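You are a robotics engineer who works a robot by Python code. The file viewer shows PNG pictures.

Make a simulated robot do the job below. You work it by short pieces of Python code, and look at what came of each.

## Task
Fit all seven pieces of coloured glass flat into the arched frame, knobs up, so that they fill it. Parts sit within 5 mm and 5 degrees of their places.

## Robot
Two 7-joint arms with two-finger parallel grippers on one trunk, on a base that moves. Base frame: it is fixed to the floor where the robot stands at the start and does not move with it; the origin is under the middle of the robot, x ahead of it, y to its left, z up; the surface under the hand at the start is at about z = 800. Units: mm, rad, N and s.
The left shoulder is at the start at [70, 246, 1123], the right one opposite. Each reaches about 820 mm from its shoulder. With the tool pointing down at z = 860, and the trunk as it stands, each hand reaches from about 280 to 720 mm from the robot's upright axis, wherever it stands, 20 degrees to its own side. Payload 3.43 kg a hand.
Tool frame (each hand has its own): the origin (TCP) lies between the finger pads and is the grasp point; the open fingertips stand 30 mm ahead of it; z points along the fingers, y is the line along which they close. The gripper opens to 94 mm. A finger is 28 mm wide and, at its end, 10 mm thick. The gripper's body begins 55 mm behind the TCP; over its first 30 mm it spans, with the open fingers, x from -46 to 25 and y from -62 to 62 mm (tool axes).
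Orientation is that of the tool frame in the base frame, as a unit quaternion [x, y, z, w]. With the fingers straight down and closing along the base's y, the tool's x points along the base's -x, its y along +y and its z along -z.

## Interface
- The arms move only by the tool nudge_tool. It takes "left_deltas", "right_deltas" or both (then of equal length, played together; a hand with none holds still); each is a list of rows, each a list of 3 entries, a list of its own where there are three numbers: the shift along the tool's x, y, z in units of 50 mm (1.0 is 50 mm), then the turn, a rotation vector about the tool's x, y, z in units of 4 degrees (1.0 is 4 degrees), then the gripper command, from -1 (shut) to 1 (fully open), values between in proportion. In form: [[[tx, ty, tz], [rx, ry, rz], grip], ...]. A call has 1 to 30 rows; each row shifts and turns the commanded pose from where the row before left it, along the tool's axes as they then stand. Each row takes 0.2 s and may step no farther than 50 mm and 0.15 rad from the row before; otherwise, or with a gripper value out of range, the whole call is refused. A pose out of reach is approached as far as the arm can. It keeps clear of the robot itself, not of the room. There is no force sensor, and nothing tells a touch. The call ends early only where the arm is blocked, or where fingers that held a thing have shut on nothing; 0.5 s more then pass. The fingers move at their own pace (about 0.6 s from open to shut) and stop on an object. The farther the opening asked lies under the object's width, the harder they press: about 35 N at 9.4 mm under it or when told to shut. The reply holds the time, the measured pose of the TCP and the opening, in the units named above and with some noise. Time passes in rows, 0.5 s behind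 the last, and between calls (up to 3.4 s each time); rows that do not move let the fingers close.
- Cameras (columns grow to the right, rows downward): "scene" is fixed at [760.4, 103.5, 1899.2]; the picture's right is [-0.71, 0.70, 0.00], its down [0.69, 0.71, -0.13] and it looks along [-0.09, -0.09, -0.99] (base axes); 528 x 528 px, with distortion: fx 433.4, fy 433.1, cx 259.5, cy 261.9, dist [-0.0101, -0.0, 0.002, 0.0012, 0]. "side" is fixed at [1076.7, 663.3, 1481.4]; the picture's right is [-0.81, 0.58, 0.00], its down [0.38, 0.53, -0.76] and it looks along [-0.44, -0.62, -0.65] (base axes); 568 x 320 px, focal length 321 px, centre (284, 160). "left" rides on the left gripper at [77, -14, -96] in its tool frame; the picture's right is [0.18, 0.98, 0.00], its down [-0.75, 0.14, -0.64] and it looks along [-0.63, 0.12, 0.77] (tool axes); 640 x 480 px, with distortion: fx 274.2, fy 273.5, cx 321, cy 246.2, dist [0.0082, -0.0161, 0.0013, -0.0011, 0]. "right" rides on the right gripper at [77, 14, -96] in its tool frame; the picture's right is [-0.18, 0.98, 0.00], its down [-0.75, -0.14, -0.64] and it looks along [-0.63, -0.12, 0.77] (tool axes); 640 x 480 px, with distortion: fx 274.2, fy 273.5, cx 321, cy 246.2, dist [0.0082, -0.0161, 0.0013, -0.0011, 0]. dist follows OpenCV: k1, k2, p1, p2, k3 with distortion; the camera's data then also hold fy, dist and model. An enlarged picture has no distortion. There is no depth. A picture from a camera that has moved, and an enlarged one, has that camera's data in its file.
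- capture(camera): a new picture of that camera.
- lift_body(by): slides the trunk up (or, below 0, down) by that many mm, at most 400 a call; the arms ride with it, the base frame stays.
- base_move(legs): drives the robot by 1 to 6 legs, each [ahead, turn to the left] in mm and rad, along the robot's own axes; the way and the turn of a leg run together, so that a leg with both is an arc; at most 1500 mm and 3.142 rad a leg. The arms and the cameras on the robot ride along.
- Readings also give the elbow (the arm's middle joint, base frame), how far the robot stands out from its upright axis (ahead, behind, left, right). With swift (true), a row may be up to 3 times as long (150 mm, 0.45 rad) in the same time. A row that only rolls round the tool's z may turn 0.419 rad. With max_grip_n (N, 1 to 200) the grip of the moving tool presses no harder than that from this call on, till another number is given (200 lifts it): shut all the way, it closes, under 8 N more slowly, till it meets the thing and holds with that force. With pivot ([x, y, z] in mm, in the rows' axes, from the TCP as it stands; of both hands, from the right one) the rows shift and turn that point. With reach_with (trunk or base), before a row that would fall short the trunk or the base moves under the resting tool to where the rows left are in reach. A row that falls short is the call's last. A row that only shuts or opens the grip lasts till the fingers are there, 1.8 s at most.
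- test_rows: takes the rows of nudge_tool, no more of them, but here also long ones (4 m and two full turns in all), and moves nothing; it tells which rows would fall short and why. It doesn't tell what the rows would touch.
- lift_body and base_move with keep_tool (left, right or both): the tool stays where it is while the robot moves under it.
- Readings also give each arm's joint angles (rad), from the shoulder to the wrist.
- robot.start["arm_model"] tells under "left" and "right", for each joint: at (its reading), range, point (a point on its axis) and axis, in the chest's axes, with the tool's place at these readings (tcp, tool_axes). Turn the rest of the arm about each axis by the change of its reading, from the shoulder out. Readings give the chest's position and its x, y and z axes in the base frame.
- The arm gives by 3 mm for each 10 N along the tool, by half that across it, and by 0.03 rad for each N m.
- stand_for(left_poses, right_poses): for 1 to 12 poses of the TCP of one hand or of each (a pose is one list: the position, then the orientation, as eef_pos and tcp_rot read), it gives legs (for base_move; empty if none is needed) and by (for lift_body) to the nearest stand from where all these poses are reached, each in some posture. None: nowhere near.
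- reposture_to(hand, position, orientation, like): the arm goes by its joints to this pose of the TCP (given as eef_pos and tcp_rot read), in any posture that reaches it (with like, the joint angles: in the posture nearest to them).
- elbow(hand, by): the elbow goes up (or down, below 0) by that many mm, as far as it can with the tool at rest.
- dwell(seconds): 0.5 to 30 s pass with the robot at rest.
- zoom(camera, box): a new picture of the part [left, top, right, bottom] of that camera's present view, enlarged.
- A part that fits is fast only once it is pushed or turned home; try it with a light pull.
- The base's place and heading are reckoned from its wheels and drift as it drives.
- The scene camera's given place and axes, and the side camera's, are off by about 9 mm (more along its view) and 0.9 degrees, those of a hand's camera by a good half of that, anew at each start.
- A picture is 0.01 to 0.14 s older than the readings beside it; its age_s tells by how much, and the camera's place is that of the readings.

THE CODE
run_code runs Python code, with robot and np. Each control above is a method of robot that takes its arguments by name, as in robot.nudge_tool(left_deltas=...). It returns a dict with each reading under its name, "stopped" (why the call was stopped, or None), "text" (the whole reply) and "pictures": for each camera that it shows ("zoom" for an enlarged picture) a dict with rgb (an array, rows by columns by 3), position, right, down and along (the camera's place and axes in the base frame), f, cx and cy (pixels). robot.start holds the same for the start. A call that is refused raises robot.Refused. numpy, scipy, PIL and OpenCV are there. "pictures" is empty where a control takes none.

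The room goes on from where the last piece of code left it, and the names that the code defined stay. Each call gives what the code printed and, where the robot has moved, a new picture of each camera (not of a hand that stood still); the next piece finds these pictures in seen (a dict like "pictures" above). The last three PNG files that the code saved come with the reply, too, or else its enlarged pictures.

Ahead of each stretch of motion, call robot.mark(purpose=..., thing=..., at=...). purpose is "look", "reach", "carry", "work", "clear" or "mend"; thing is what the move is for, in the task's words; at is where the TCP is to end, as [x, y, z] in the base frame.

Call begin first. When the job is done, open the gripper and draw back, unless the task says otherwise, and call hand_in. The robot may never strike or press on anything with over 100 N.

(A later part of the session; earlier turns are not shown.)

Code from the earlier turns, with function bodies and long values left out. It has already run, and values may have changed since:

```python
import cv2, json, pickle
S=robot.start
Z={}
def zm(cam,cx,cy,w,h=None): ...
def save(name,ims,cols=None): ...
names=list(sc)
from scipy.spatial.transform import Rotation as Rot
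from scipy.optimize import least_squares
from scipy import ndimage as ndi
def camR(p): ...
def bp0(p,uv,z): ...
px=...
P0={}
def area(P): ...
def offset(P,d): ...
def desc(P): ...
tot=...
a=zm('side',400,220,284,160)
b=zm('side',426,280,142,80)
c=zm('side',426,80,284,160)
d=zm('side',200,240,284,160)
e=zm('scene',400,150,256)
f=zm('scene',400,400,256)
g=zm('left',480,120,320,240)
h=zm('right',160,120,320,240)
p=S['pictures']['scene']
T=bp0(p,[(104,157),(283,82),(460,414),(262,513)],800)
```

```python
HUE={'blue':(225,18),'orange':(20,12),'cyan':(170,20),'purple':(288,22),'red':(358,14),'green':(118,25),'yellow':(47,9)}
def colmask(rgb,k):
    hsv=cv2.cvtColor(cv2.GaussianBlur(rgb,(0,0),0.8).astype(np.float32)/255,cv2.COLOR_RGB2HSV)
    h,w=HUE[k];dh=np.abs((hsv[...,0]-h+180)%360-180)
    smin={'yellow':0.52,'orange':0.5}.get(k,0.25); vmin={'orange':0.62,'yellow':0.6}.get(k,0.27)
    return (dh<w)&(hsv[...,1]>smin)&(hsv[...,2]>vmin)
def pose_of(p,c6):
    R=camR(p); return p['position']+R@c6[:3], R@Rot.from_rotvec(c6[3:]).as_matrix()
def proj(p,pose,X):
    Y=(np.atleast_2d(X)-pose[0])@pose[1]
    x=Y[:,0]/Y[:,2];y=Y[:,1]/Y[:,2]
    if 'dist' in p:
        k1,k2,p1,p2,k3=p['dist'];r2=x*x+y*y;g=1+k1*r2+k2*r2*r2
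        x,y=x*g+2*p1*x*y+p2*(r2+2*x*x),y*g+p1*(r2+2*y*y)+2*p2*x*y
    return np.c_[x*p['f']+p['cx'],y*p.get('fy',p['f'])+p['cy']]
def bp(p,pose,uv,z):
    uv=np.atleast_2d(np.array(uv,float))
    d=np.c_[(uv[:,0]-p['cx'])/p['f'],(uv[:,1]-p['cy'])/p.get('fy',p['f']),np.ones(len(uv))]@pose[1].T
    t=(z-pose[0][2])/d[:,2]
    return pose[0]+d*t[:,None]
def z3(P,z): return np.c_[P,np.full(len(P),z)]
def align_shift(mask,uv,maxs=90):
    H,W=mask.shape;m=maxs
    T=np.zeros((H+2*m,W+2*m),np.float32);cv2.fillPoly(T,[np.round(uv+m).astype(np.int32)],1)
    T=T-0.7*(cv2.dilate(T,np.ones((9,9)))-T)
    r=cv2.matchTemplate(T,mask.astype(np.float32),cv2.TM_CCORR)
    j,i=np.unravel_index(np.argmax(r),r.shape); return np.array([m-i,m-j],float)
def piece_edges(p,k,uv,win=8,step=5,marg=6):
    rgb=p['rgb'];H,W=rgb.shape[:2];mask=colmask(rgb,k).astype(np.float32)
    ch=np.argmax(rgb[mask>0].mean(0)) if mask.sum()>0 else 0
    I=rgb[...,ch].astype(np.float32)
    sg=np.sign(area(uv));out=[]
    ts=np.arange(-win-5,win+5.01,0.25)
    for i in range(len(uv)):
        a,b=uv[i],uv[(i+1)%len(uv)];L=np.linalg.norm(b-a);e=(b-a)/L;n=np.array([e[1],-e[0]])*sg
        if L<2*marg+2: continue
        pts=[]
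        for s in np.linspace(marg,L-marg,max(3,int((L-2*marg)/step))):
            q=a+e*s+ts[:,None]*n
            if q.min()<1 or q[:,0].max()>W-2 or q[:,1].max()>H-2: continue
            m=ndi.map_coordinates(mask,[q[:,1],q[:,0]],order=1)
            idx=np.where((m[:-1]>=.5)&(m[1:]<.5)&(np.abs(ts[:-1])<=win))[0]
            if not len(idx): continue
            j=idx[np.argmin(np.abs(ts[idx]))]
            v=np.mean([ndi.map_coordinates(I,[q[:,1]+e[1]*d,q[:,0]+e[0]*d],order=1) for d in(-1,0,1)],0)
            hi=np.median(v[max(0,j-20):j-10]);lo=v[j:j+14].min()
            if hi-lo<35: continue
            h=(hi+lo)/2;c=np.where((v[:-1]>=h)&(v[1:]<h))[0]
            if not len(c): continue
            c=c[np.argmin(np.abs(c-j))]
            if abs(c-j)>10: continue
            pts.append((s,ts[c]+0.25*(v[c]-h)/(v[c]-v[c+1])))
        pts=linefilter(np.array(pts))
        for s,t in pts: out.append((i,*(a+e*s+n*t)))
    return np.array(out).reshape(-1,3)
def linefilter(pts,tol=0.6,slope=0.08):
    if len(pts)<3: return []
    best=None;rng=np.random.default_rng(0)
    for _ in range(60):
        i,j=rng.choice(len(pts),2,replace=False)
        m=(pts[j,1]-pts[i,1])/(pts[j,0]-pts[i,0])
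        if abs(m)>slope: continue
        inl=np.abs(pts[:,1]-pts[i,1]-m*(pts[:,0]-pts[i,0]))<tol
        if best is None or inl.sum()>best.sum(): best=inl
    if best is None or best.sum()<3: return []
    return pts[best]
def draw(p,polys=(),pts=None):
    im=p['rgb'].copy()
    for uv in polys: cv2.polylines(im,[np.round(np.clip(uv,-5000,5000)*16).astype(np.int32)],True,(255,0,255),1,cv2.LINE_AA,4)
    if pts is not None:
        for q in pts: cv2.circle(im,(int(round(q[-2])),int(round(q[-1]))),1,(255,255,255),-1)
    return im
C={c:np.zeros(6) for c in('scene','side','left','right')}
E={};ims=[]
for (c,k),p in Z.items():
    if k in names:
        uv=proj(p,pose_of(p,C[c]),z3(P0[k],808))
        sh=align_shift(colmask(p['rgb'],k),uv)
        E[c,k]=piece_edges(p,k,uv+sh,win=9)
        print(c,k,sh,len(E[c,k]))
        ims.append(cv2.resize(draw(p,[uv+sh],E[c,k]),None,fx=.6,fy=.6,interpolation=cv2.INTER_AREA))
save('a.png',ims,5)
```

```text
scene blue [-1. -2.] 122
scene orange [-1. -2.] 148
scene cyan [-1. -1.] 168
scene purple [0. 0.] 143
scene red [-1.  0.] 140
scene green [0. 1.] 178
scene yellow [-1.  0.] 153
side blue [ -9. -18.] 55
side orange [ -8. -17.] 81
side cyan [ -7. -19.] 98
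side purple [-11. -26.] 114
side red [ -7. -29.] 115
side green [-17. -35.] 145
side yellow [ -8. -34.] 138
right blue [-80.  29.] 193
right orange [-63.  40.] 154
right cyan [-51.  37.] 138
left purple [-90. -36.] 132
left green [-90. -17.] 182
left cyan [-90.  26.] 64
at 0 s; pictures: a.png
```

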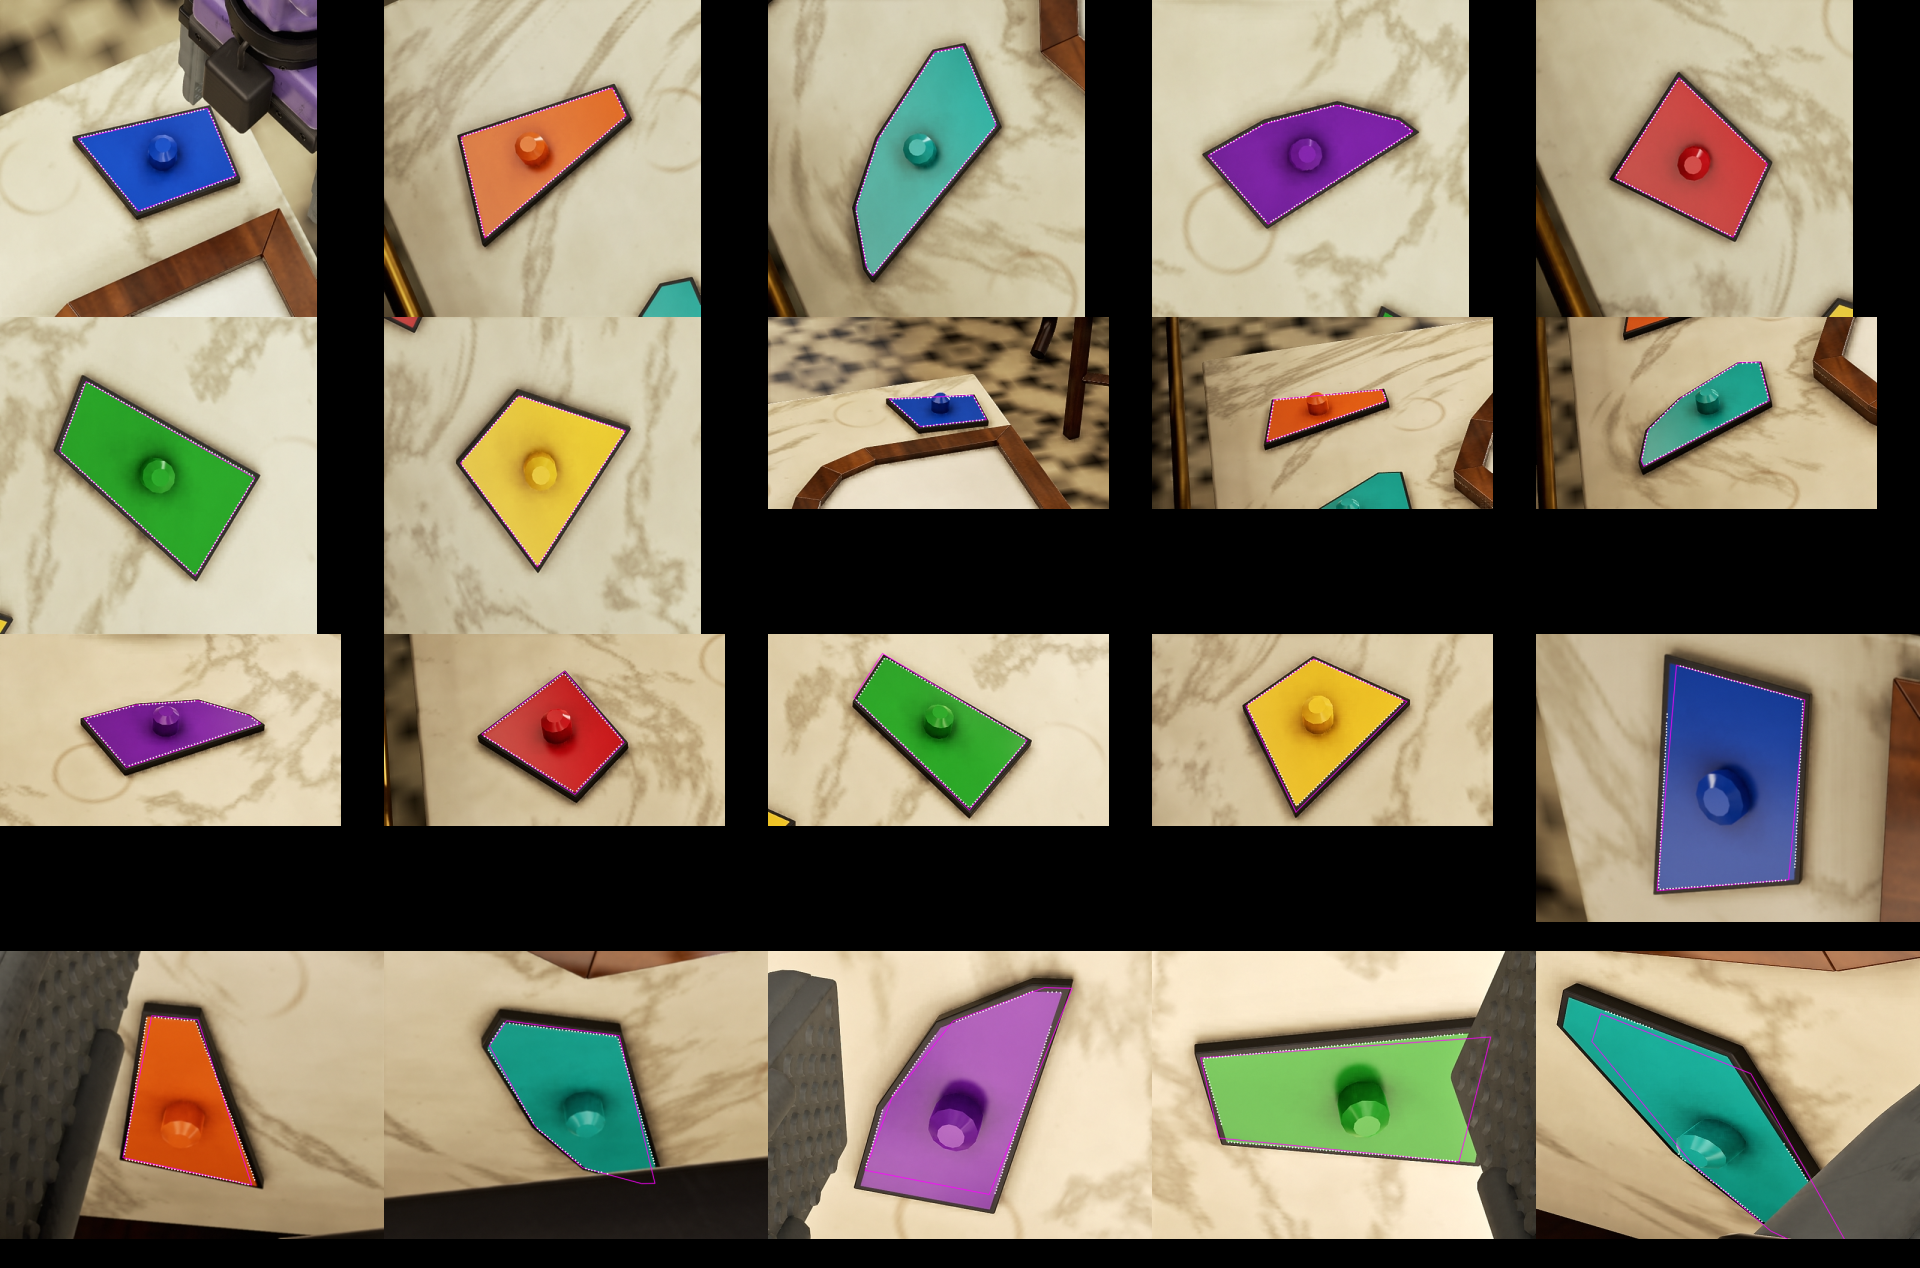

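```python
from scipy.sparse import lil_matrix
X={};PR={}   # parameters and priors
def par(n,v,mu=None,sd=None):
    X[n]=np.array(v,float).ravel()
    if sd is not None: PR[n]=(np.array(v if mu is None else mu,float).ravel(),np.broadcast_to(np.array(sd,float),X[n].shape).copy())
for c in('scene','side'): par('cam_'+c,np.zeros(6),sd=[6,6,9,.01,.01,.01])
for c in('left','right'): par('cam_'+c,np.zeros(6),sd=[3,3,5,.006,.006,.006])
for k in names: par('sh_'+k,P0[k],sd=200)
par('fi',P0['frame'],sd=200);par('fo',P0['frameo'],sd=200)
par('zp',[807],sd=10);par('zt',[819],sd=30);par('zf',[812],sd=30)
OBS=[]  # dict(deps,fn,tag)
def rot2(t): return np.array([[np.cos(t),-np.sin(t)],[np.sin(t),np.cos(t)]])
def Rz(t): return Rot.from_rotvec([0,0,t]).as_matrix()
PIV=np.array([500.,0,800])
def r2w(st,pos,R):
    if st is None: return pos,R
    d=X[st];Q=Rot.from_rotvec(d[3:]).as_matrix(); return Q@(pos-PIV)+PIV+d[:3],Q@R
def w2r(st,pos,R):
    if st is None: return pos,R
    d=X[st];Q=Rot.from_rotvec(d[3:]).as_matrix(); return Q.T@(pos-PIV-d[:3])+PIV,Q.T@R
def cpose(p):
    c6=X['cam_'+p['cam']]+(X[p['shot']] if p.get('shot') else 0)
    if 'R0' not in p: p['R0']=camR(p)
    R=p['R0']
    return r2w(p.get('stand'),p['position']+R@c6[:3],R@Rot.from_rotvec(c6[3:]).as_matrix())
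def cdeps(p): return [d for d in('cam_'+p['cam'],p.get('shot'),p.get('stand')) if d]
def linedist(uv,e):
    i=e[:,0].astype(int);a=uv[i];b=uv[(i+1)%len(uv)];d=b-a;d/=np.linalg.norm(d,axis=1)[:,None]
    return ((e[:,1]-a[:,0])*d[:,1]-(e[:,2]-a[:,1])*d[:,0])*np.sign(area(uv))
def compress(e):
    out=[]
    for i in np.unique(e[:,0]):
        q=e[e[:,0]==i,1:];m=q.mean(0);u,s,vt=np.linalg.svd(q-m,full_matrices=False);t=(q-m)@vt[0]
        w=min(1,np.sqrt(len(q)/15))
        for tt in(-t.std(),t.std()): out.append((i,*(m+tt*vt[0]),w))
    return np.array(out).reshape(-1,4)
for c in C: par('bias_'+c,[0],sd=0.5)
def piece3d(k,ep):
    P=X['sh_'+k].reshape(-1,2)
    if ep is None: return z3(P,X['zp'][0])
    d=X[ep]; return z3(P-cen(P),0)@(Rot.from_rotvec([d[3],d[4],0]).as_matrix()@Rz(d[5])).T+d[:3]
def cen(P):
    Q=np.roll(P,-1,0);c=P[:,0]*Q[:,1]-P[:,1]*Q[:,0];return ((P+Q)*c[:,None]).sum(0)/(3*c.sum())
def add_piece(p,k,e,ep=None,sd=0.3):
    if len(e)==0: return
    e=compress(e)
    OBS.append(dict(tag=(p['cam'],p.get('shot'),k,ep),deps=cdeps(p)+['sh_'+k,ep or 'zp','bias_'+p['cam']],fn=lambda:(linedist(proj(p,cpose(p),piece3d(k,ep)),e)-X['bias_'+p['cam']][0])*e[:,3]/sd))
def add_corner(p,which,i,uv,sd=1.0):
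    OBS.append(dict(tag=(p['cam'],p.get('shot'),which,i),deps=cdeps(p)+[which,'zt'],fn=lambda:(proj(p,cpose(p),np.r_[X[which][2*i:2*i+2],X['zt']])[0]-uv)/sd))
def solve(free=None,obs=None,iters=8,verbose=True):
    free=[n for n in (free or list(X))];obs=[o for o in (obs if obs is not None else OBS) if any(d in free for d in o['deps'])]
    off={};N=0
    for n in free: off[n]=N;N+=len(X[n])
    for it in range(iters):
        H=np.zeros((N,N));g=np.zeros(N);cost=0;m=0
        for n in free:
            s=slice(off[n],off[n]+len(X[n]))
            if n in PR: mu,sd=PR[n];H[s,s]+=np.diag(1/sd**2);g[s]+=(X[n]-mu)/sd**2
            else: H[s,s]+=np.eye(len(X[n]))*1e-8
        for o in obs:
            r=o['fn']();cols=[];J=[]
            for n in o['deps']:
                if n not in off: continue
                for j in range(len(X[n])):
                    X[n][j]+=1e-5;J.append((o['fn']()-r)/1e-5);X[n][j]-=1e-5;cols.append(off[n]+j)
            J=np.array(J).T;w=1/np.sqrt(1+(r/2)**2) if it<iters//2 else 1/(1+(r/2.5)**2)
            H[np.ix_(cols,cols)]+=J.T@(J*w[:,None]);g[cols]+=J.T@(r*w);cost+=np.sum(r*r*w);m+=len(r)
        d=-np.linalg.solve(H,g)
        for n in free: X[n]+=d[off[n]:off[n]+len(X[n])]
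    cov=np.linalg.inv(H);SD={n:np.sqrt(np.diag(cov)[off[n]:off[n]+len(X[n])]) for n in free}
    if verbose: print('chi2/n',round(cost/m,2),m)
    return SD
for (c,k),p in Z.items():
    p['cam']=c
    if c in('left','right'): p['shot']='s0'+c
SHOT_SD=[.4,.4,.4,.0015,.0015,.0015]
for c in('left','right'): par('s0'+c,np.zeros(6),sd=SHOT_SD)
FC={('scene','f0'):{8:((407,137),(435,59)),0:((120,266),(83,217)),1:((50,341),None),2:((21,455),None)},
('scene','f1'):{7:((375,327),(460,357)),6:((80,465),None)},
('scene','f2'):{2:((111,65),(48,59)),3:((115,238),(53,266)),4:((247,354),(212,405)),5:((361,409),(348,472)),6:((470,405),(485,468))},
('right','f0'):{8:((323,241),(186,25))},('right','f1'):{7:((322,262),(534,135))},
('right','f2'):{0:((280,118),(163,124)),1:((335,279),(243,324)),2:((477,403),(413,464))},
('right','f3'):{2:((100,163),(37,225)),3:((326,275),(303,351)),4:((603,222),(619,291))},
('left','f0'):{6:((353,166),(492,257)),5:((236,306),(340,423)),4:((6,346),(76,466))},
('left','f1'):{3:((135,233),(149,343)),4:((494,267),(559,380))},
('side','f0'):{8:((393,58),(414,32)),0:((191,90),(173,70)),1:((134,114),(103,101)),2:((100,157),(58,152)),3:((79,230),(30,239))},
('side','f1'):{7:((474,197),(538,218)),6:((240,242),(245,273)),5:((156,236),(139,265))}}
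def build0():
    OBS.clear()
    for key,d in FC.items():
        for i,(a,b) in d.items():
            add_corner(Z[key],'fi',i,np.array(a)-.5)
            if b: add_corner(Z[key],'fo',i,np.array(b)-.5)
    for (c,k),e in E.items(): add_piece(Z[c,k],k,e)
del E['left','cyan']
build0();SD=solve()
for (c,k),p in Z.items():
    if k in names: E[c,k]=piece_edges(p,k,proj(p,cpose(p),piece3d(k,None)),win=4)
build0();SD=solve()
def rep(SD,keys):
    for n in keys:
        sc_=np.array([1,1,1,1e3,1e3,1e3]) if len(X[n])==6 else 1
        print(n,X[n]*sc_,'+-',SD[n]*sc_ if n in SD else '')
rep(SD,[n for n in X if n[:3] in('cam','bia','s0l','s0r','zp','zt')])
for o in OBS:
    r=o['fn']()
    if np.sqrt(np.mean(r**2))>1.3: print(o['tag'],r)
for c in ('left','right'):
    for (cc,k),p in Z.items():
        if cc==c: print(c,k,p['position'],p['along']*1000,p['f'],p['cx'],p['cy'])
```

```text
chi2/n 0.18 296
chi2/n 0.18 308
cam_scene [  0.29  -3.09  -1.1   13.2  -12.08  -7.84] +- [2.54 2.52 4.85 0.85 1.1  3.12]
cam_side [ 4.08 -5.86  5.54 -0.51 -8.93  0.6 ] +- [3.31 3.07 5.12 0.37 2.4  2.07]
cam_left [ 3.7   2.94  7.28  5.57 -1.82  7.85] +- [2.13 2.   2.73 1.69 2.43 2.71]
cam_right [-3.18 -1.24  2.61  8.68  0.12 -1.1 ] +- [2.42 2.13 2.86 1.63 2.48 2.73]
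zp [813.98] +- [3.21]
zt [827.32] +- [3.16]
bias_scene [-0.13] +- [0.15]
bias_side [-0.01] +- [0.11]
bias_left [-0.26] +- [0.21]
bias_right [-0.] +- [0.21]
s0left [ 0.07  0.05  0.05  0.35 -0.11  0.49] +- [0.4  0.4  0.4  1.46 1.46 1.46]
s0right [-0.06 -0.02  0.02  0.54  0.01 -0.07] +- [0.4  0.4  0.4  1.46 1.46 1.46]
('right', 's0right', 'fi', 3) [1.52 1.77]
('side', None, 'fo', 8) [2.79 0.1 ]
('side', None, 'fo', 6) [1.45 1.52]
left purple [ 433.2  211.5 1167.8] [ 630.7  119.8 -766.7] 1458.2 686.1 523.5
left green [ 433.2  211.5 1167.8] [ 630.7  119.8 -766.7] 1638.8 62.9 277.3
left cyan [ 433.2  211.5 1167.8] [ 630.7  119.8 -766.7] 1377.8 1647.3 403.5
left frame [ 433.2  211.5 1167.8] [ 630.7  119.8 -766.7] 615.4 794.2 610.8
left f0 [ 433.2  211.5 1167.8] [ 630.7  119.8 -766.7] 1603.9 1412.7 897.4
left f1 [ 433.2  211.5 1167.8] [ 630.7  119.8 -766.7] 1511.0 1818.4 786.0
right blue [ 314.9 -149.6 1178. ] [ 632.8 -115.7 -765.6] 1061.7 726.6 907.8
right orange [ 314.9 -149.6 1178. ] [ 632.8 -115.7 -765.6] 1642.6 624.7 1.6
right cyan [ 314.9 -149.6 1178. ] [ 632.8 -115.7 -765.6] 1642.6 74.1 -58.6
right frame [ 314.9 -149.6 1178. ] [ 632.8 -115.7 -765.6] 527.9 119.7 443.7
right f0 [ 314.9 -149.6 1178. ] [ 632.8 -115.7 -765.6] 1620.2 383.8 1298.9
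right f1 [ 314.9 -149.6 1178. ] [ 632.8 -115.7 -765.6] 1550.0 -865.0 1055.2
right f2 [ 314.9 -149.6 1178. ] [ 632.8 -115.7 -765.6] 1638.8 415.1 487.0
right f3 [ 314.9 -149.6 1178. ] [ 632.8 -115.7 -765.6] 1640.7 38.3 247.3
at 0 s; pictures: none, as the robot has not moved
```

```python
def tri(obs,x0=(600,0,830)):
    r=least_squares(lambda x:np.concatenate([proj(p,cpose(p),x)[0]-(np.array(uv)-.5) for p,uv in obs]),np.array(x0,float));return r.x,r.fun
kt={'blue':[('scene',(272,240)),('right',(300,279))],'red':[('scene',(261,275)),('side',(288,135))],'green':[('scene',(267,267)),('side',(286,129)),('left',(358,292))],
'yellow':[('scene',(261,264)),('side',(276,118))],'purple':[('scene',(258,257)),('side',(276,128)),('left',(304,308))],'cyan':[('scene',(249,245)),('side',(284,125))]}
def SH(k): return X['sh_'+k].reshape(-1,2)
for k,o in kt.items():
    x,f=tri([(Z[c,k],uv) for c,uv in o]);print(k,x,'rel centroid',x-np.r_[cen(SH(k)),X['zp']],f)
def circ(c,r,z,n=40): t=np.arange(n)*2*np.pi/n;return np.c_[c[0]+r*np.cos(t),c[1]+r*np.sin(t),np.full(n,z)]
def up(p,s=2):
    q=dict(p);q['rgb']=cv2.resize(p['rgb'],None,fx=s,fy=s,interpolation=cv2.INTER_CUBIC);q['f']=p['f']*s;q['cx']=(p['cx']+.5)*s-.5;q['cy']=(p['cy']+.5)*s-.5
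    if 'fy' in p:q['fy']=p['fy']*s
    return q
# outer silhouette -> border width and thickness
def outer_profile(p,k,ep=None):
    P=piece3d(k,ep);pose=cpose(p);res=[]
    G=p['rgb'].astype(np.float32).mean(2)
    for i in range(len(P)):
        a,b=P[i],P[(i+1)%len(P)];e=(b-a)/np.linalg.norm(b-a);n=np.array([e[1],-e[0],0])
        if np.linalg.norm(b-a)<30: continue
        ts=np.arange(0.8,14,.05);prof=[]
        for s in np.linspace(.3,.7,15):
            uv=proj(p,pose,a+(b-a)*s+ts[:,None]*n);prof.append(ndi.map_coordinates(G,[uv[:,1],uv[:,0]],order=1))
        v=np.median(prof,0);j=np.argmax(np.gradient(ndi.gaussian_filter1d(v,3)))
        d=pose[0]-(a+b)/2;res.append((d@n/d[2],ts[j]))
    return res
rr=[]
for (c,k),p in Z.items():
    if k in names and (c,k) not in [('left','cyan'),('left','green'),('right','cyan')]: rr+=outer_profile(p,k)
rr=np.array(sorted(rr));print('border',np.median(rr[rr[:,0]<0,1]),rr[rr[:,0]<0,1].std())
bw=np.median(rr[(rr[:,0]<0)&(rr[:,0]>-.3),1]);print(bw);q=rr[rr[:,0]>.3];print('thick',(q[:,1]-bw)/q[:,0])
def frame_profile(p):
    P=z3(X['fi'].reshape(-1,2),X['zt'][0]);pose=cpose(p);res=[];G=p['rgb'][...,2].astype(np.float32);H,W=G.shape
    for i in range(9):
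        a,b=P[i],P[(i+1)%9];e=(b-a)/np.linalg.norm(b-a);n=-np.array([e[1],-e[0],0]);ts=np.arange(-4,16,.05);prof=[];ds=[]
        for s in np.linspace(.15,.85,40):
            uv=proj(p,pose,a+(b-a)*s+ts[:,None]*n)
            if uv.min()>0 and uv[:,0].max()<W-1 and uv[:,1].max()<H-1: prof.append(ndi.map_coordinates(G,[uv[:,1],uv[:,0]],order=1))
        if len(prof)<4: continue
        v=np.median(prof,0);j=np.argmax(np.gradient(ndi.gaussian_filter1d(v,3)));d=pose[0]-a;res.append((d@n/d[2],ts[j],i))
    return res
rr=[]
for key in FC: rr+=frame_profile(Z[key])
print(np.array(sorted(rr)).T)
ims=[]
for key in [('left','purple'),('left','green'),('side','yellow'),('left','cyan')]:
    p=up(Z[key],3);c=cen(SH(key[1]));zp=X['zp'][0];pose=cpose(p)
    im=draw(p,[proj(p,pose,circ(c,11,zp)),proj(p,pose,circ(c,11,zp+14)),proj(p,pose,circ(c,5.5,zp+20))])
    u=proj(p,pose,np.r_[c,zp+10])[0].astype(int);ims.append(im[u[1]-220:u[1]+220,u[0]-220:u[0]+220])
save('a.png',ims,2)
```

```text
blue [ 345.73 -279.77  833.63] rel centroid [-0.22 -0.16 19.65] [ 0.42  0.49 -0.39  0.14]
red [880.25 142.89 833.46] rel centroid [-0.59 -0.11 19.48] [ 1.85 -0.57 -2.08  0.09]
green [699.9  344.23 833.03] rel centroid [-0.24 -0.37 19.05] [ 0.15 -0.1   0.8   0.41 -0.55  0.26]
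yellow [897.57 320.99 833.46] rel centroid [-0.28  0.12 19.48] [ 0.87 -0.24 -0.94  0.06]
purple [654.34 154.8  832.49] rel centroid [-0.34 -0.01 18.5 ] [-0.11 -0.54  0.51  0.55 -0.09  0.34]
cyan [ 758.59 -146.26  832.35] rel centroid [ 0.24  0.05 18.36] [ 0.1  -0.03 -0.14  0.01]
border 2.4500000000000015 0.3277616833744231
2.5500000000000016
thick [7.82 7.45 7.14 7.37 7.69 7.55 7.54 7.5  7.53 7.61 7.24 7.47 7.37 6.65]
[[-1.23 -1.16 -1.16 -1.01 -1.01 -0.77 -0.77 -0.17 -0.17 -0.17 -0.16 -0.14 -0.12 -0.11 -0.11  0.01  0.05  0.05  0.13  0.13  0.21  0.23  0.23  0.28  0.28  0.28
   0.3   0.3   0.36  0.46  0.47  0.47  0.61  0.61  0.63  0.63  0.67  0.67  0.72  0.89  1.09  1.27  1.27  1.55]
 [-0.   -0.3  -0.25 -0.2  -0.15 -0.2  -0.15 -0.6  -0.   -0.    0.1  -0.5  -0.1  -0.05 -0.05 -0.2   0.05  0.05  0.15  0.25  0.05  0.05  0.15  2.    2.15  2.15
  -0.7  -0.65  2.5   3.4   3.45  3.55  4.25  4.35  4.35  4.45  4.85  4.9   4.9   6.35  7.7   8.65  8.9  10.75]
 [ 5.    6.    6.    4.    4.    3.    3.    4.    5.    5.    5.    3.    6.    7.    7.    8.    2.    2.    1.    1.    0.    4.    4.    0.    7.    7.
   2.    2.    8.    3.    1.    1.    2.    2.    7.    7.    1.    1.    6.    3.    2.    0.    0.    8.  ]]
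at 0 s; pictures: a.png
```

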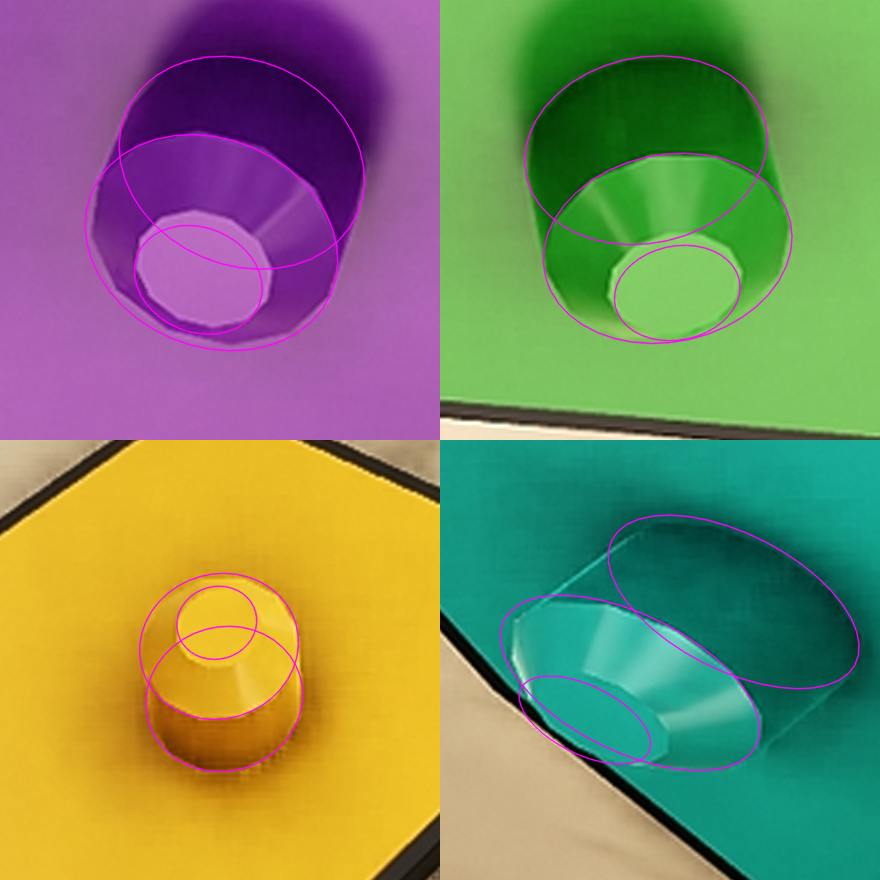

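```python
BW=2.5
def FI(): return X['fi'].reshape(-1,2)
def OUT(k): return offset(SH(k),BW)-cen(SH(k))
for k in names: print(k,desc(OUT(k))[0])
print(desc(FI()))
# (piece,edge)-(other,edge)
PAIRS=[(('purple',1),('F',8)),(('purple',2),('F',0)),(('purple',3),('F',1)),(('purple',4),('F',2)),(('purple',5),('cyan',4)),(('purple',0),('green',0)),
(('cyan',5),('F',2)),(('cyan',6),('F',3)),(('cyan',0),('F',4)),(('cyan',1),('F',5)),(('cyan',2),('F',6)),(('cyan',3),('orange',0)),
(('orange',1),('F',6)),(('orange',3),('green',1)),(('green',3),('F',8)),
(('blue',0),('F',7)),(('red',1),('F',7)),(('yellow',1),('F',7))]
def edgedir(P,i): d=P[(i+1)%len(P)]-P[i];return np.arctan2(d[1],d[0])
F=FI()
for (k,i),(o,j) in PAIRS:
    if o=='F': print(k,i,round((np.degrees(edgedir(F,j)-edgedir(OUT(k),i))+180)%360-180,1))
```

```text
blue [ 82.5   62.65 106.13  79.31]
orange [141.89  28.27 120.43  85.16]
cyan [ 52.21  44.83  10.74 142.28  65.36  23.8   74.68]
purple [125.14  16.4   44.76  52.33  49.4   67.33]
red [95.08 57.9  88.5  85.37]
green [125.47  82.86 135.01  54.78]
yellow [ 88.31 111.41  79.69  62.26]
(array([ 45.36,  52.63,  75.61,  75.22,  52.9 ,  45.37, 138.32, 256.7 , 138.48]), array([157.03, 151.11, 164.9 , 133.68, 165.05, 151.52, 156.48,  90.2 ,  90.03]), array([   4.06,   32.95,   48.05,   94.37,  109.32,  137.8 ,  161.32, -108.88,  -18.91]))
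purple 1 62.7
purple 2 62.7
purple 3 62.8
purple 4 63.0
cyan 5 80.2
cyan 6 80.1
cyan 0 80.0
cyan 1 80.0
cyan 2 80.3
orange 1 -90.7
green 3 -42.9
blue 0 94.5
red 1 50.7
yellow 1 59.5
at 0 s; pictures: none, as the robot has not moved
```

```python
PAIRS+= [(('blue',1),('F',8)),(('blue',2),('green',2)),(('blue',3),('yellow',2)),(('red',0),('F',6)),(('red',2),('yellow',0)),(('red',3),('orange',2)),(('yellow',3),('green',2)),(('yellow',3),('orange',2))]
th0={'purple':62.7,'cyan':80,'orange':-90.7,'green':-42.9,'blue':94.5,'red':50.7,'yellow':59.5}
def placed(k,q): return OUT(k)@rot2(q[2]).T+q[:2]
def gaps(L):
    G={k:placed(k,L[k]) for k in L};G['F']=FI();out=[]
    for (k,i),(o,j) in PAIRS:
        A=G[k];B=G[o];a=A[[i,(i+1)%len(A)]];b=B[[j,(j+1)%len(B)]];e=b[1]-b[0];Lb=np.linalg.norm(e);e/=Lb;n=np.array([e[1],-e[0]])*(-1 if o=='F' else 1)
        t=(a-b[0])@e;d=(a-b[0])@n;tc=np.clip(t,0,Lb)
        out.append(d[0]+(tc-t[0])/(t[1]-t[0])*(d[1]-d[0]))
    return np.array(out)
isF=np.array([o[0]=='F' for _,o in PAIRS])
def layout():
    x0=np.r_[np.concatenate([[*FI().mean(0),np.radians(th0[k])] for k in names]),2,2]
    f=lambda x:(gaps({k:x[3*i:3*i+3] for i,k in enumerate(names)})-np.where(isF,x[-2],x[-1])[:,None]).ravel()
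    r=least_squares(f,x0);print('gaps frame,piece',r.x[-2:],'rms',r.fun.std())
    return {k:r.x[3*i:3*i+3] for i,k in enumerate(names)}
LAY=layout()
for pr,g in zip(PAIRS,gaps(LAY)): print(pr,g)
for k in names: print(k,cen(SH(k)),'->',LAY[k][:2],np.degrees(LAY[k][2]))
p=up(Z['scene','frame'],2)
save('a.png',[draw(p,[proj(p,cpose(p),z3(placed(k,LAY[k]),X['zt'][0])) for k in names])])
def ortho(p,c,z,half=16,res=12,ang=0):
    n=int(2*half*res);g=(np.arange(n)-n/2+.5)/res;xx,yy=np.meshgrid(g,-g);P=np.c_[xx.ravel(),yy.ravel()]@rot2(ang).T+c
    uv=proj(p,cpose(p),z3(P,z)).astype(np.float32);return cv2.remap(p['rgb'],uv[:,0].reshape(n,n),uv[:,1].reshape(n,n),cv2.INTER_CUBIC)
FA=edgedir(FI(),8)
ims=[]
for key in [('scene',k) for k in names]+[('left','purple'),('left','green'),('right','blue')]:
    k=key[1];im=ortho(Z[key],cen(SH(k)),X['zp'][0]+14,ang=FA-LAY[k][2]).astype(float)
    im=np.clip((im-im.min((0,1)))/(np.percentile(im,98,axis=(0,1))-im.min((0,1)))*255,0,255).astype(np.uint8)
    for a in np.arange(12)*np.pi/6:
        cv2.line(im,(int(192+145*np.cos(a)),int(192-145*np.sin(a))),(int(192+170*np.cos(a)),int(192-170*np.sin(a))),(255,0,0),1)
    ims.append(im)
save('b.png',ims,4)
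```

```text
gaps frame,piece [1.18 1.46] rms 0.06645038901415222
(('purple', 1), ('F', 8)) [1.11 1.16]
(('purple', 2), ('F', 0)) [1.14 1.28]
(('purple', 3), ('F', 1)) [1.28 1.3 ]
(('purple', 4), ('F', 2)) [1.25 1.1 ]
(('purple', 5), ('cyan', 4)) [1.5  1.45]
(('purple', 0), ('green', 0)) [1.58 1.56]
(('cyan', 5), ('F', 2)) [1.24 1.18]
(('cyan', 6), ('F', 3)) [1.21 1.12]
(('cyan', 0), ('F', 4)) [1.1 1.1]
(('cyan', 1), ('F', 5)) [1.18 1.2 ]
(('cyan', 2), ('F', 6)) [1.27 1.21]
(('cyan', 3), ('orange', 0)) [1.43 1.39]
(('orange', 1), ('F', 6)) [1.23 1.13]
(('orange', 3), ('green', 1)) [1.4  1.48]
(('green', 3), ('F', 8)) [1.14 1.13]
(('blue', 0), ('F', 7)) [1.28 1.24]
(('red', 1), ('F', 7)) [1.13 1.2 ]
(('yellow', 1), ('F', 7)) [1.14 1.17]
(('blue', 1), ('F', 8)) [1.11 1.11]
(('blue', 2), ('green', 2)) [1.53 1.52]
(('blue', 3), ('yellow', 2)) [1.43 1.36]
(('red', 0), ('F', 6)) [1.22 1.01]
(('red', 2), ('yellow', 0)) [1.35 1.44]
(('red', 3), ('orange', 2)) [1.37 1.49]
(('yellow', 3), ('green', 2)) [1.49 1.49]
(('yellow', 3), ('orange', 2)) [1.44 1.45]
blue [ 345.95 -279.61] -> [ 402.38 -135.58] 94.47836881710359
orange [ 702.55 -330.48] -> [522.82 -37.19] -90.8825836740201
cyan [ 758.35 -146.31] -> [582.64 -63.93] 80.04348797988098
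purple [654.67 154.81] -> [ 537.78 -167.67] 62.850919743627216
red [880.84 143.  ] -> [468.8   22.22] 50.754578933027
green [700.15 344.6 ] -> [ 476.11 -140.51] -42.87536488449873
yellow [897.85 320.87] -> [432.5 -49.4] 59.52215412122469
at 0 s; pictures: a.png, b.png
```

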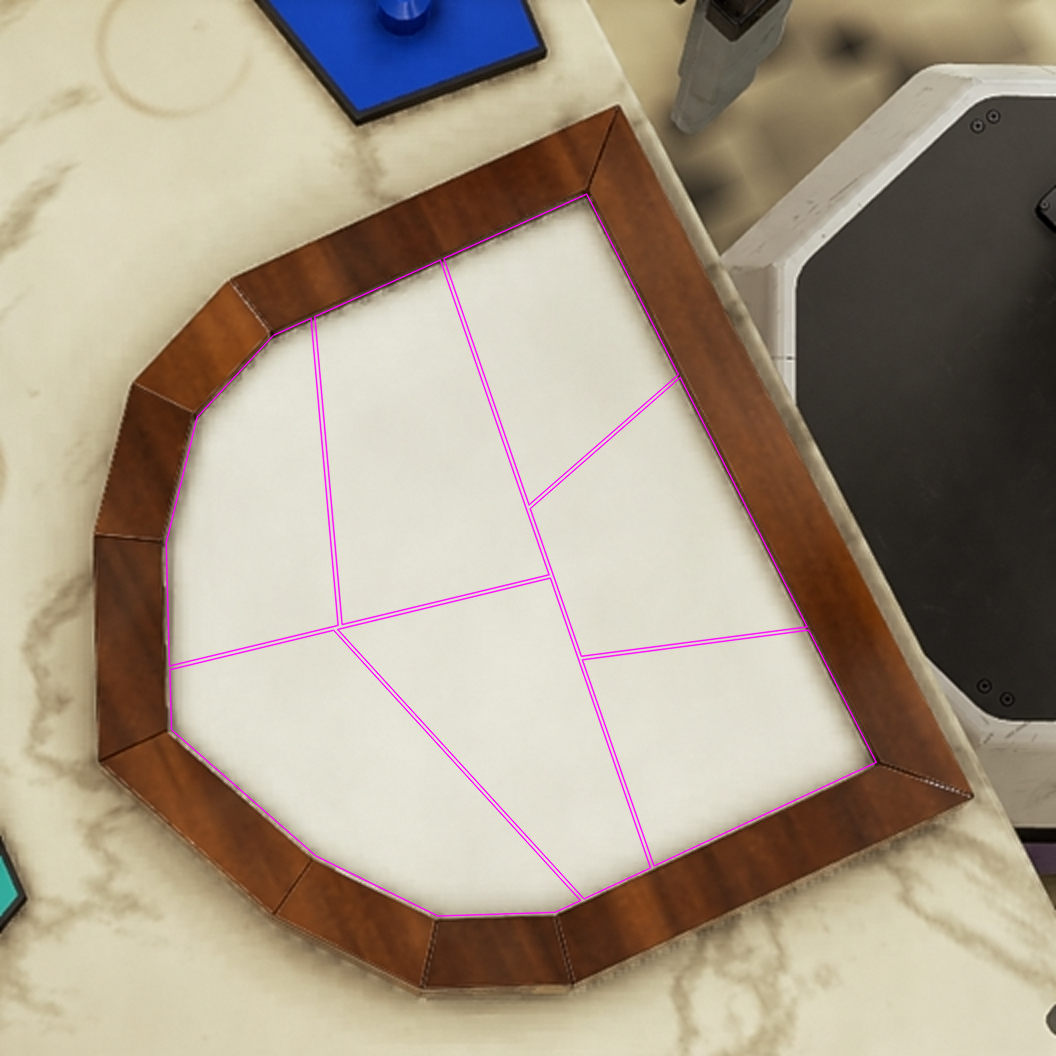

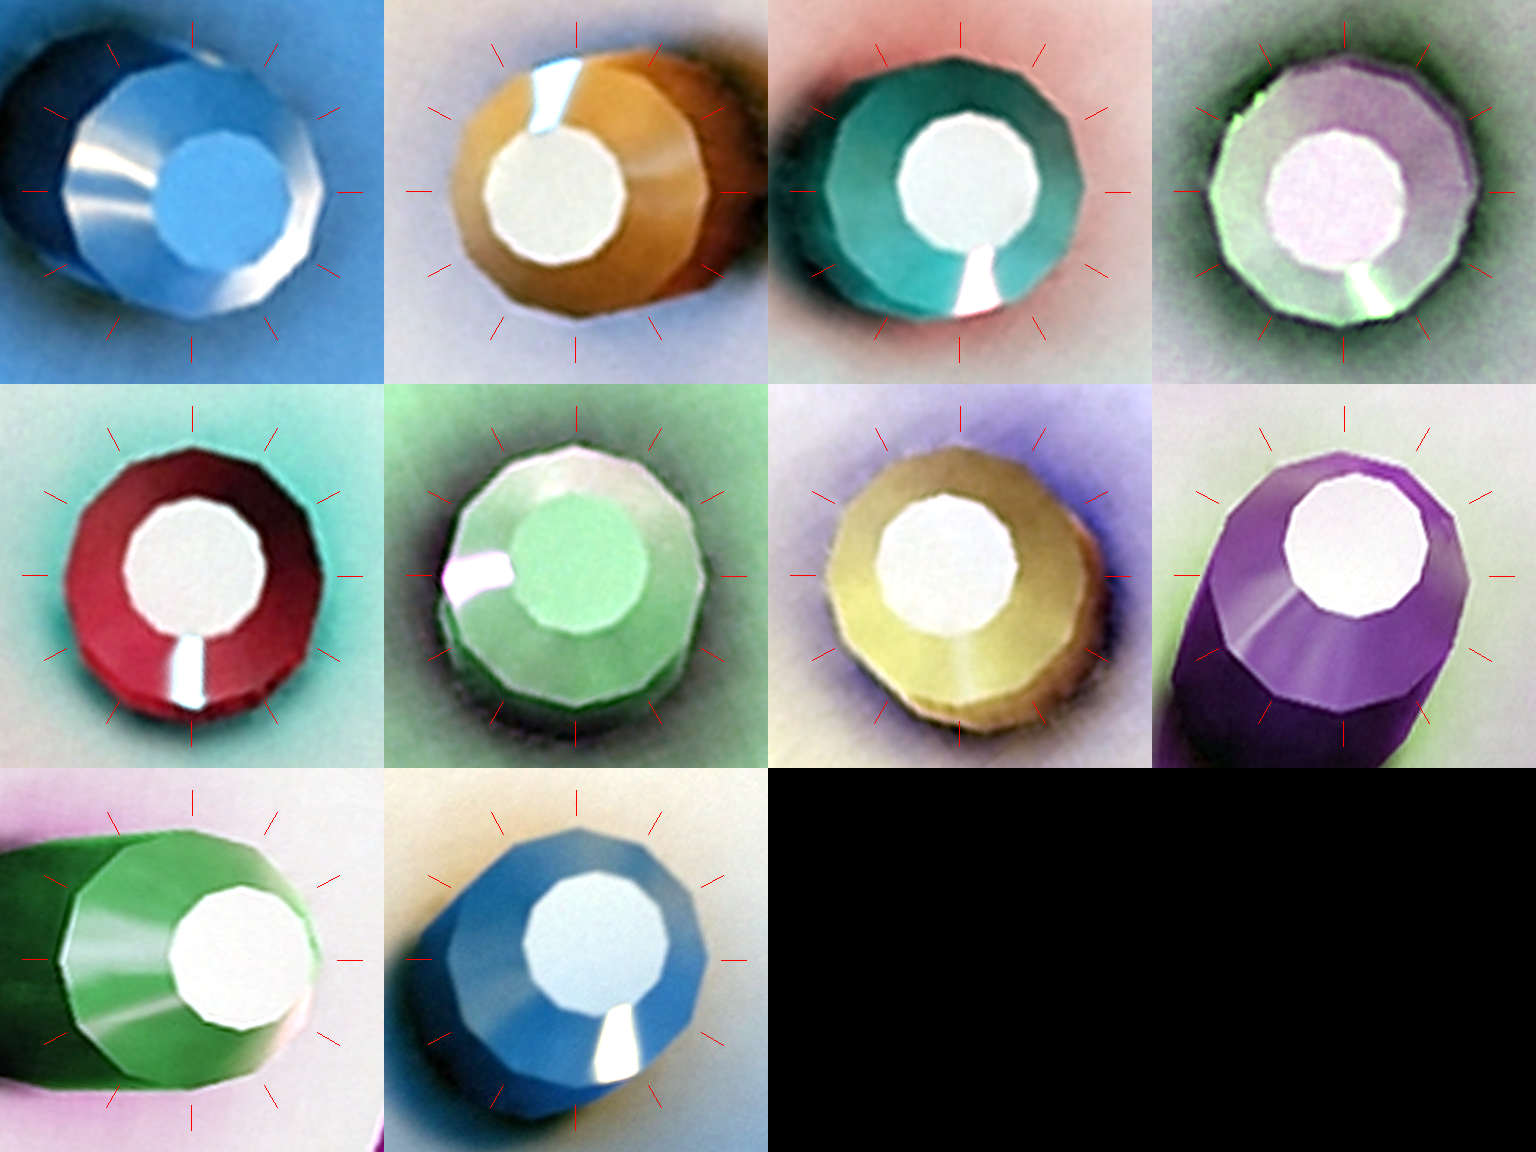

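```python
ST=dict(S); STAND=None
def tool(h,st=None):
    st=st or ST; return np.array(st[h+'_eef_pos'],float),Rot.from_quat(st[h+'_tcp_rot']).as_matrix()
D0=np.diag([-1.,1,-1])
def Ry(yaw): return Rz(yaw)@D0
def rows_from(p0,R0,poses):
    rows=[]
    for p,R,g in poses:
        rows.append([(R0.T@(p-p0)/50).tolist(),(Rot.from_matrix(R0.T@R).as_rotvec()/np.radians(4)).tolist(),float(g)]);p0,R0=p,R
    return rows
ims=[]
for h in('left','right'):
    p0=dict(S['pictures'][h],cam=h);t,R=tool(h)
    for s in(-1,1):
        u=proj(p0,cpose(p0),t+R@[0,47*s,22])[0];p=zm(h,u[0],u[1],160,120);p['cam']=h;Z[h,'tip%d'%s]=p
        box=np.array([[14,47*s,30],[-14,47*s,30],[-14,47*s,0],[14,47*s,0]])@R.T+t
        ims.append(draw(p,[proj(p,cpose(p),box)]))
save('a.png',ims,2)
ims=[]
for h in('left','right'):
    t,R=tool(h)
    for c in('side','scene'):
        p0=dict(S['pictures'][c],cam=c);u=proj(p0,cpose(p0),t)[0];p=zm(c,u[0],u[1],*((96,54) if c=='side' else (88,88)));p['cam']=c;Z[c,'hand'+h]=p;p=up(p,1.5)
        ims.append(draw(p,[proj(p,cpose(p),np.array([[14,47*s,30],[-14,47*s,30],[-14,47*s,0],[14,47*s,0]])@R.T+t) for s in(-1,1)]))
save('b.png',[ims[0],ims[2],ims[1],ims[3]],2)
def rel(xy,c,h): return rot2(-h)@(np.array(xy)-c)
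c=np.array([175,85.]);hd=np.radians(-19)
for h,k,yp in [('left','purple',-3.9),('left','green',-63.9),('left','yellow',-3.9),('left','yellow',-33.9),('left','red',-3.9),('left','red',26.1),('right','orange',-33.9),('right','orange',-3.9),('right','cyan',56.1)]:
    a=rel(cen(SH(k)),c,hd);b=rel(LAY[k][:2],c,hd);y1=np.radians(yp)-hd;y0=y1-LAY[k][2]
    rows=rows_from(*tool(h),[(np.r_[a,900],Ry(y0),0),(np.r_[a,846],Ry(y0),0),(np.r_[a,910],Ry(y0),0),(np.r_[b,910],Ry(y1),0),(np.r_[b,860],Ry(y1),0)])
    r=robot.test_rows(**{h+'_deltas':rows});print(h,k,a,b,np.degrees([y0,y1]),r['text'])
```

```text
left purple [430.81 222.17] [ 425.27 -120.8 ] [-47.75  15.1 ] left hand would fall short: row 4, 5 (row 4: the arm would meet the robot's body; short by 69.0 mm and 0.227 rad; the last pose is in reach with the trunk moved by 50.0 mm; with reach_with the robot looks for a place from which the rows are in reach)
left green [412.02 416.43] [ 358.12 -115.19] [ -2.02 -44.9 ] left hand would fall short: row 4, 5 (row 4: the arm would meet the other arm; short by 56.0 mm and 0.087 rad; the last pose is in reach with the trunk moved by 50.0 mm; with reach_with the robot looks for a place from which the rows are in reach)
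left yellow [606.68 458.35] [287.23 -43.25] [-44.42  15.1 ] every row is in reach
left yellow [606.68 458.35] [287.23 -43.25] [-74.42 -14.9 ] every row is in reach
left red [648.5  284.64] [298.23  36.29] [-35.65  15.1 ] every row is in reach
left red [648.5  284.64] [298.23  36.29] [-5.65 45.1 ] every row is in reach
right orange [ 634.08 -221.09] [368.65  -2.29] [ 75.98 -14.9 ] every row is in reach
right orange [ 634.08 -221.09] [368.65  -2.29] [105.98  15.1 ] every row is in reach
right cyan [626.88 -28.78] [433.92  -8.1 ] [-4.94 75.1 ] every row is in reach
at 0 s; pictures: scene, side, a.png, b.png
```

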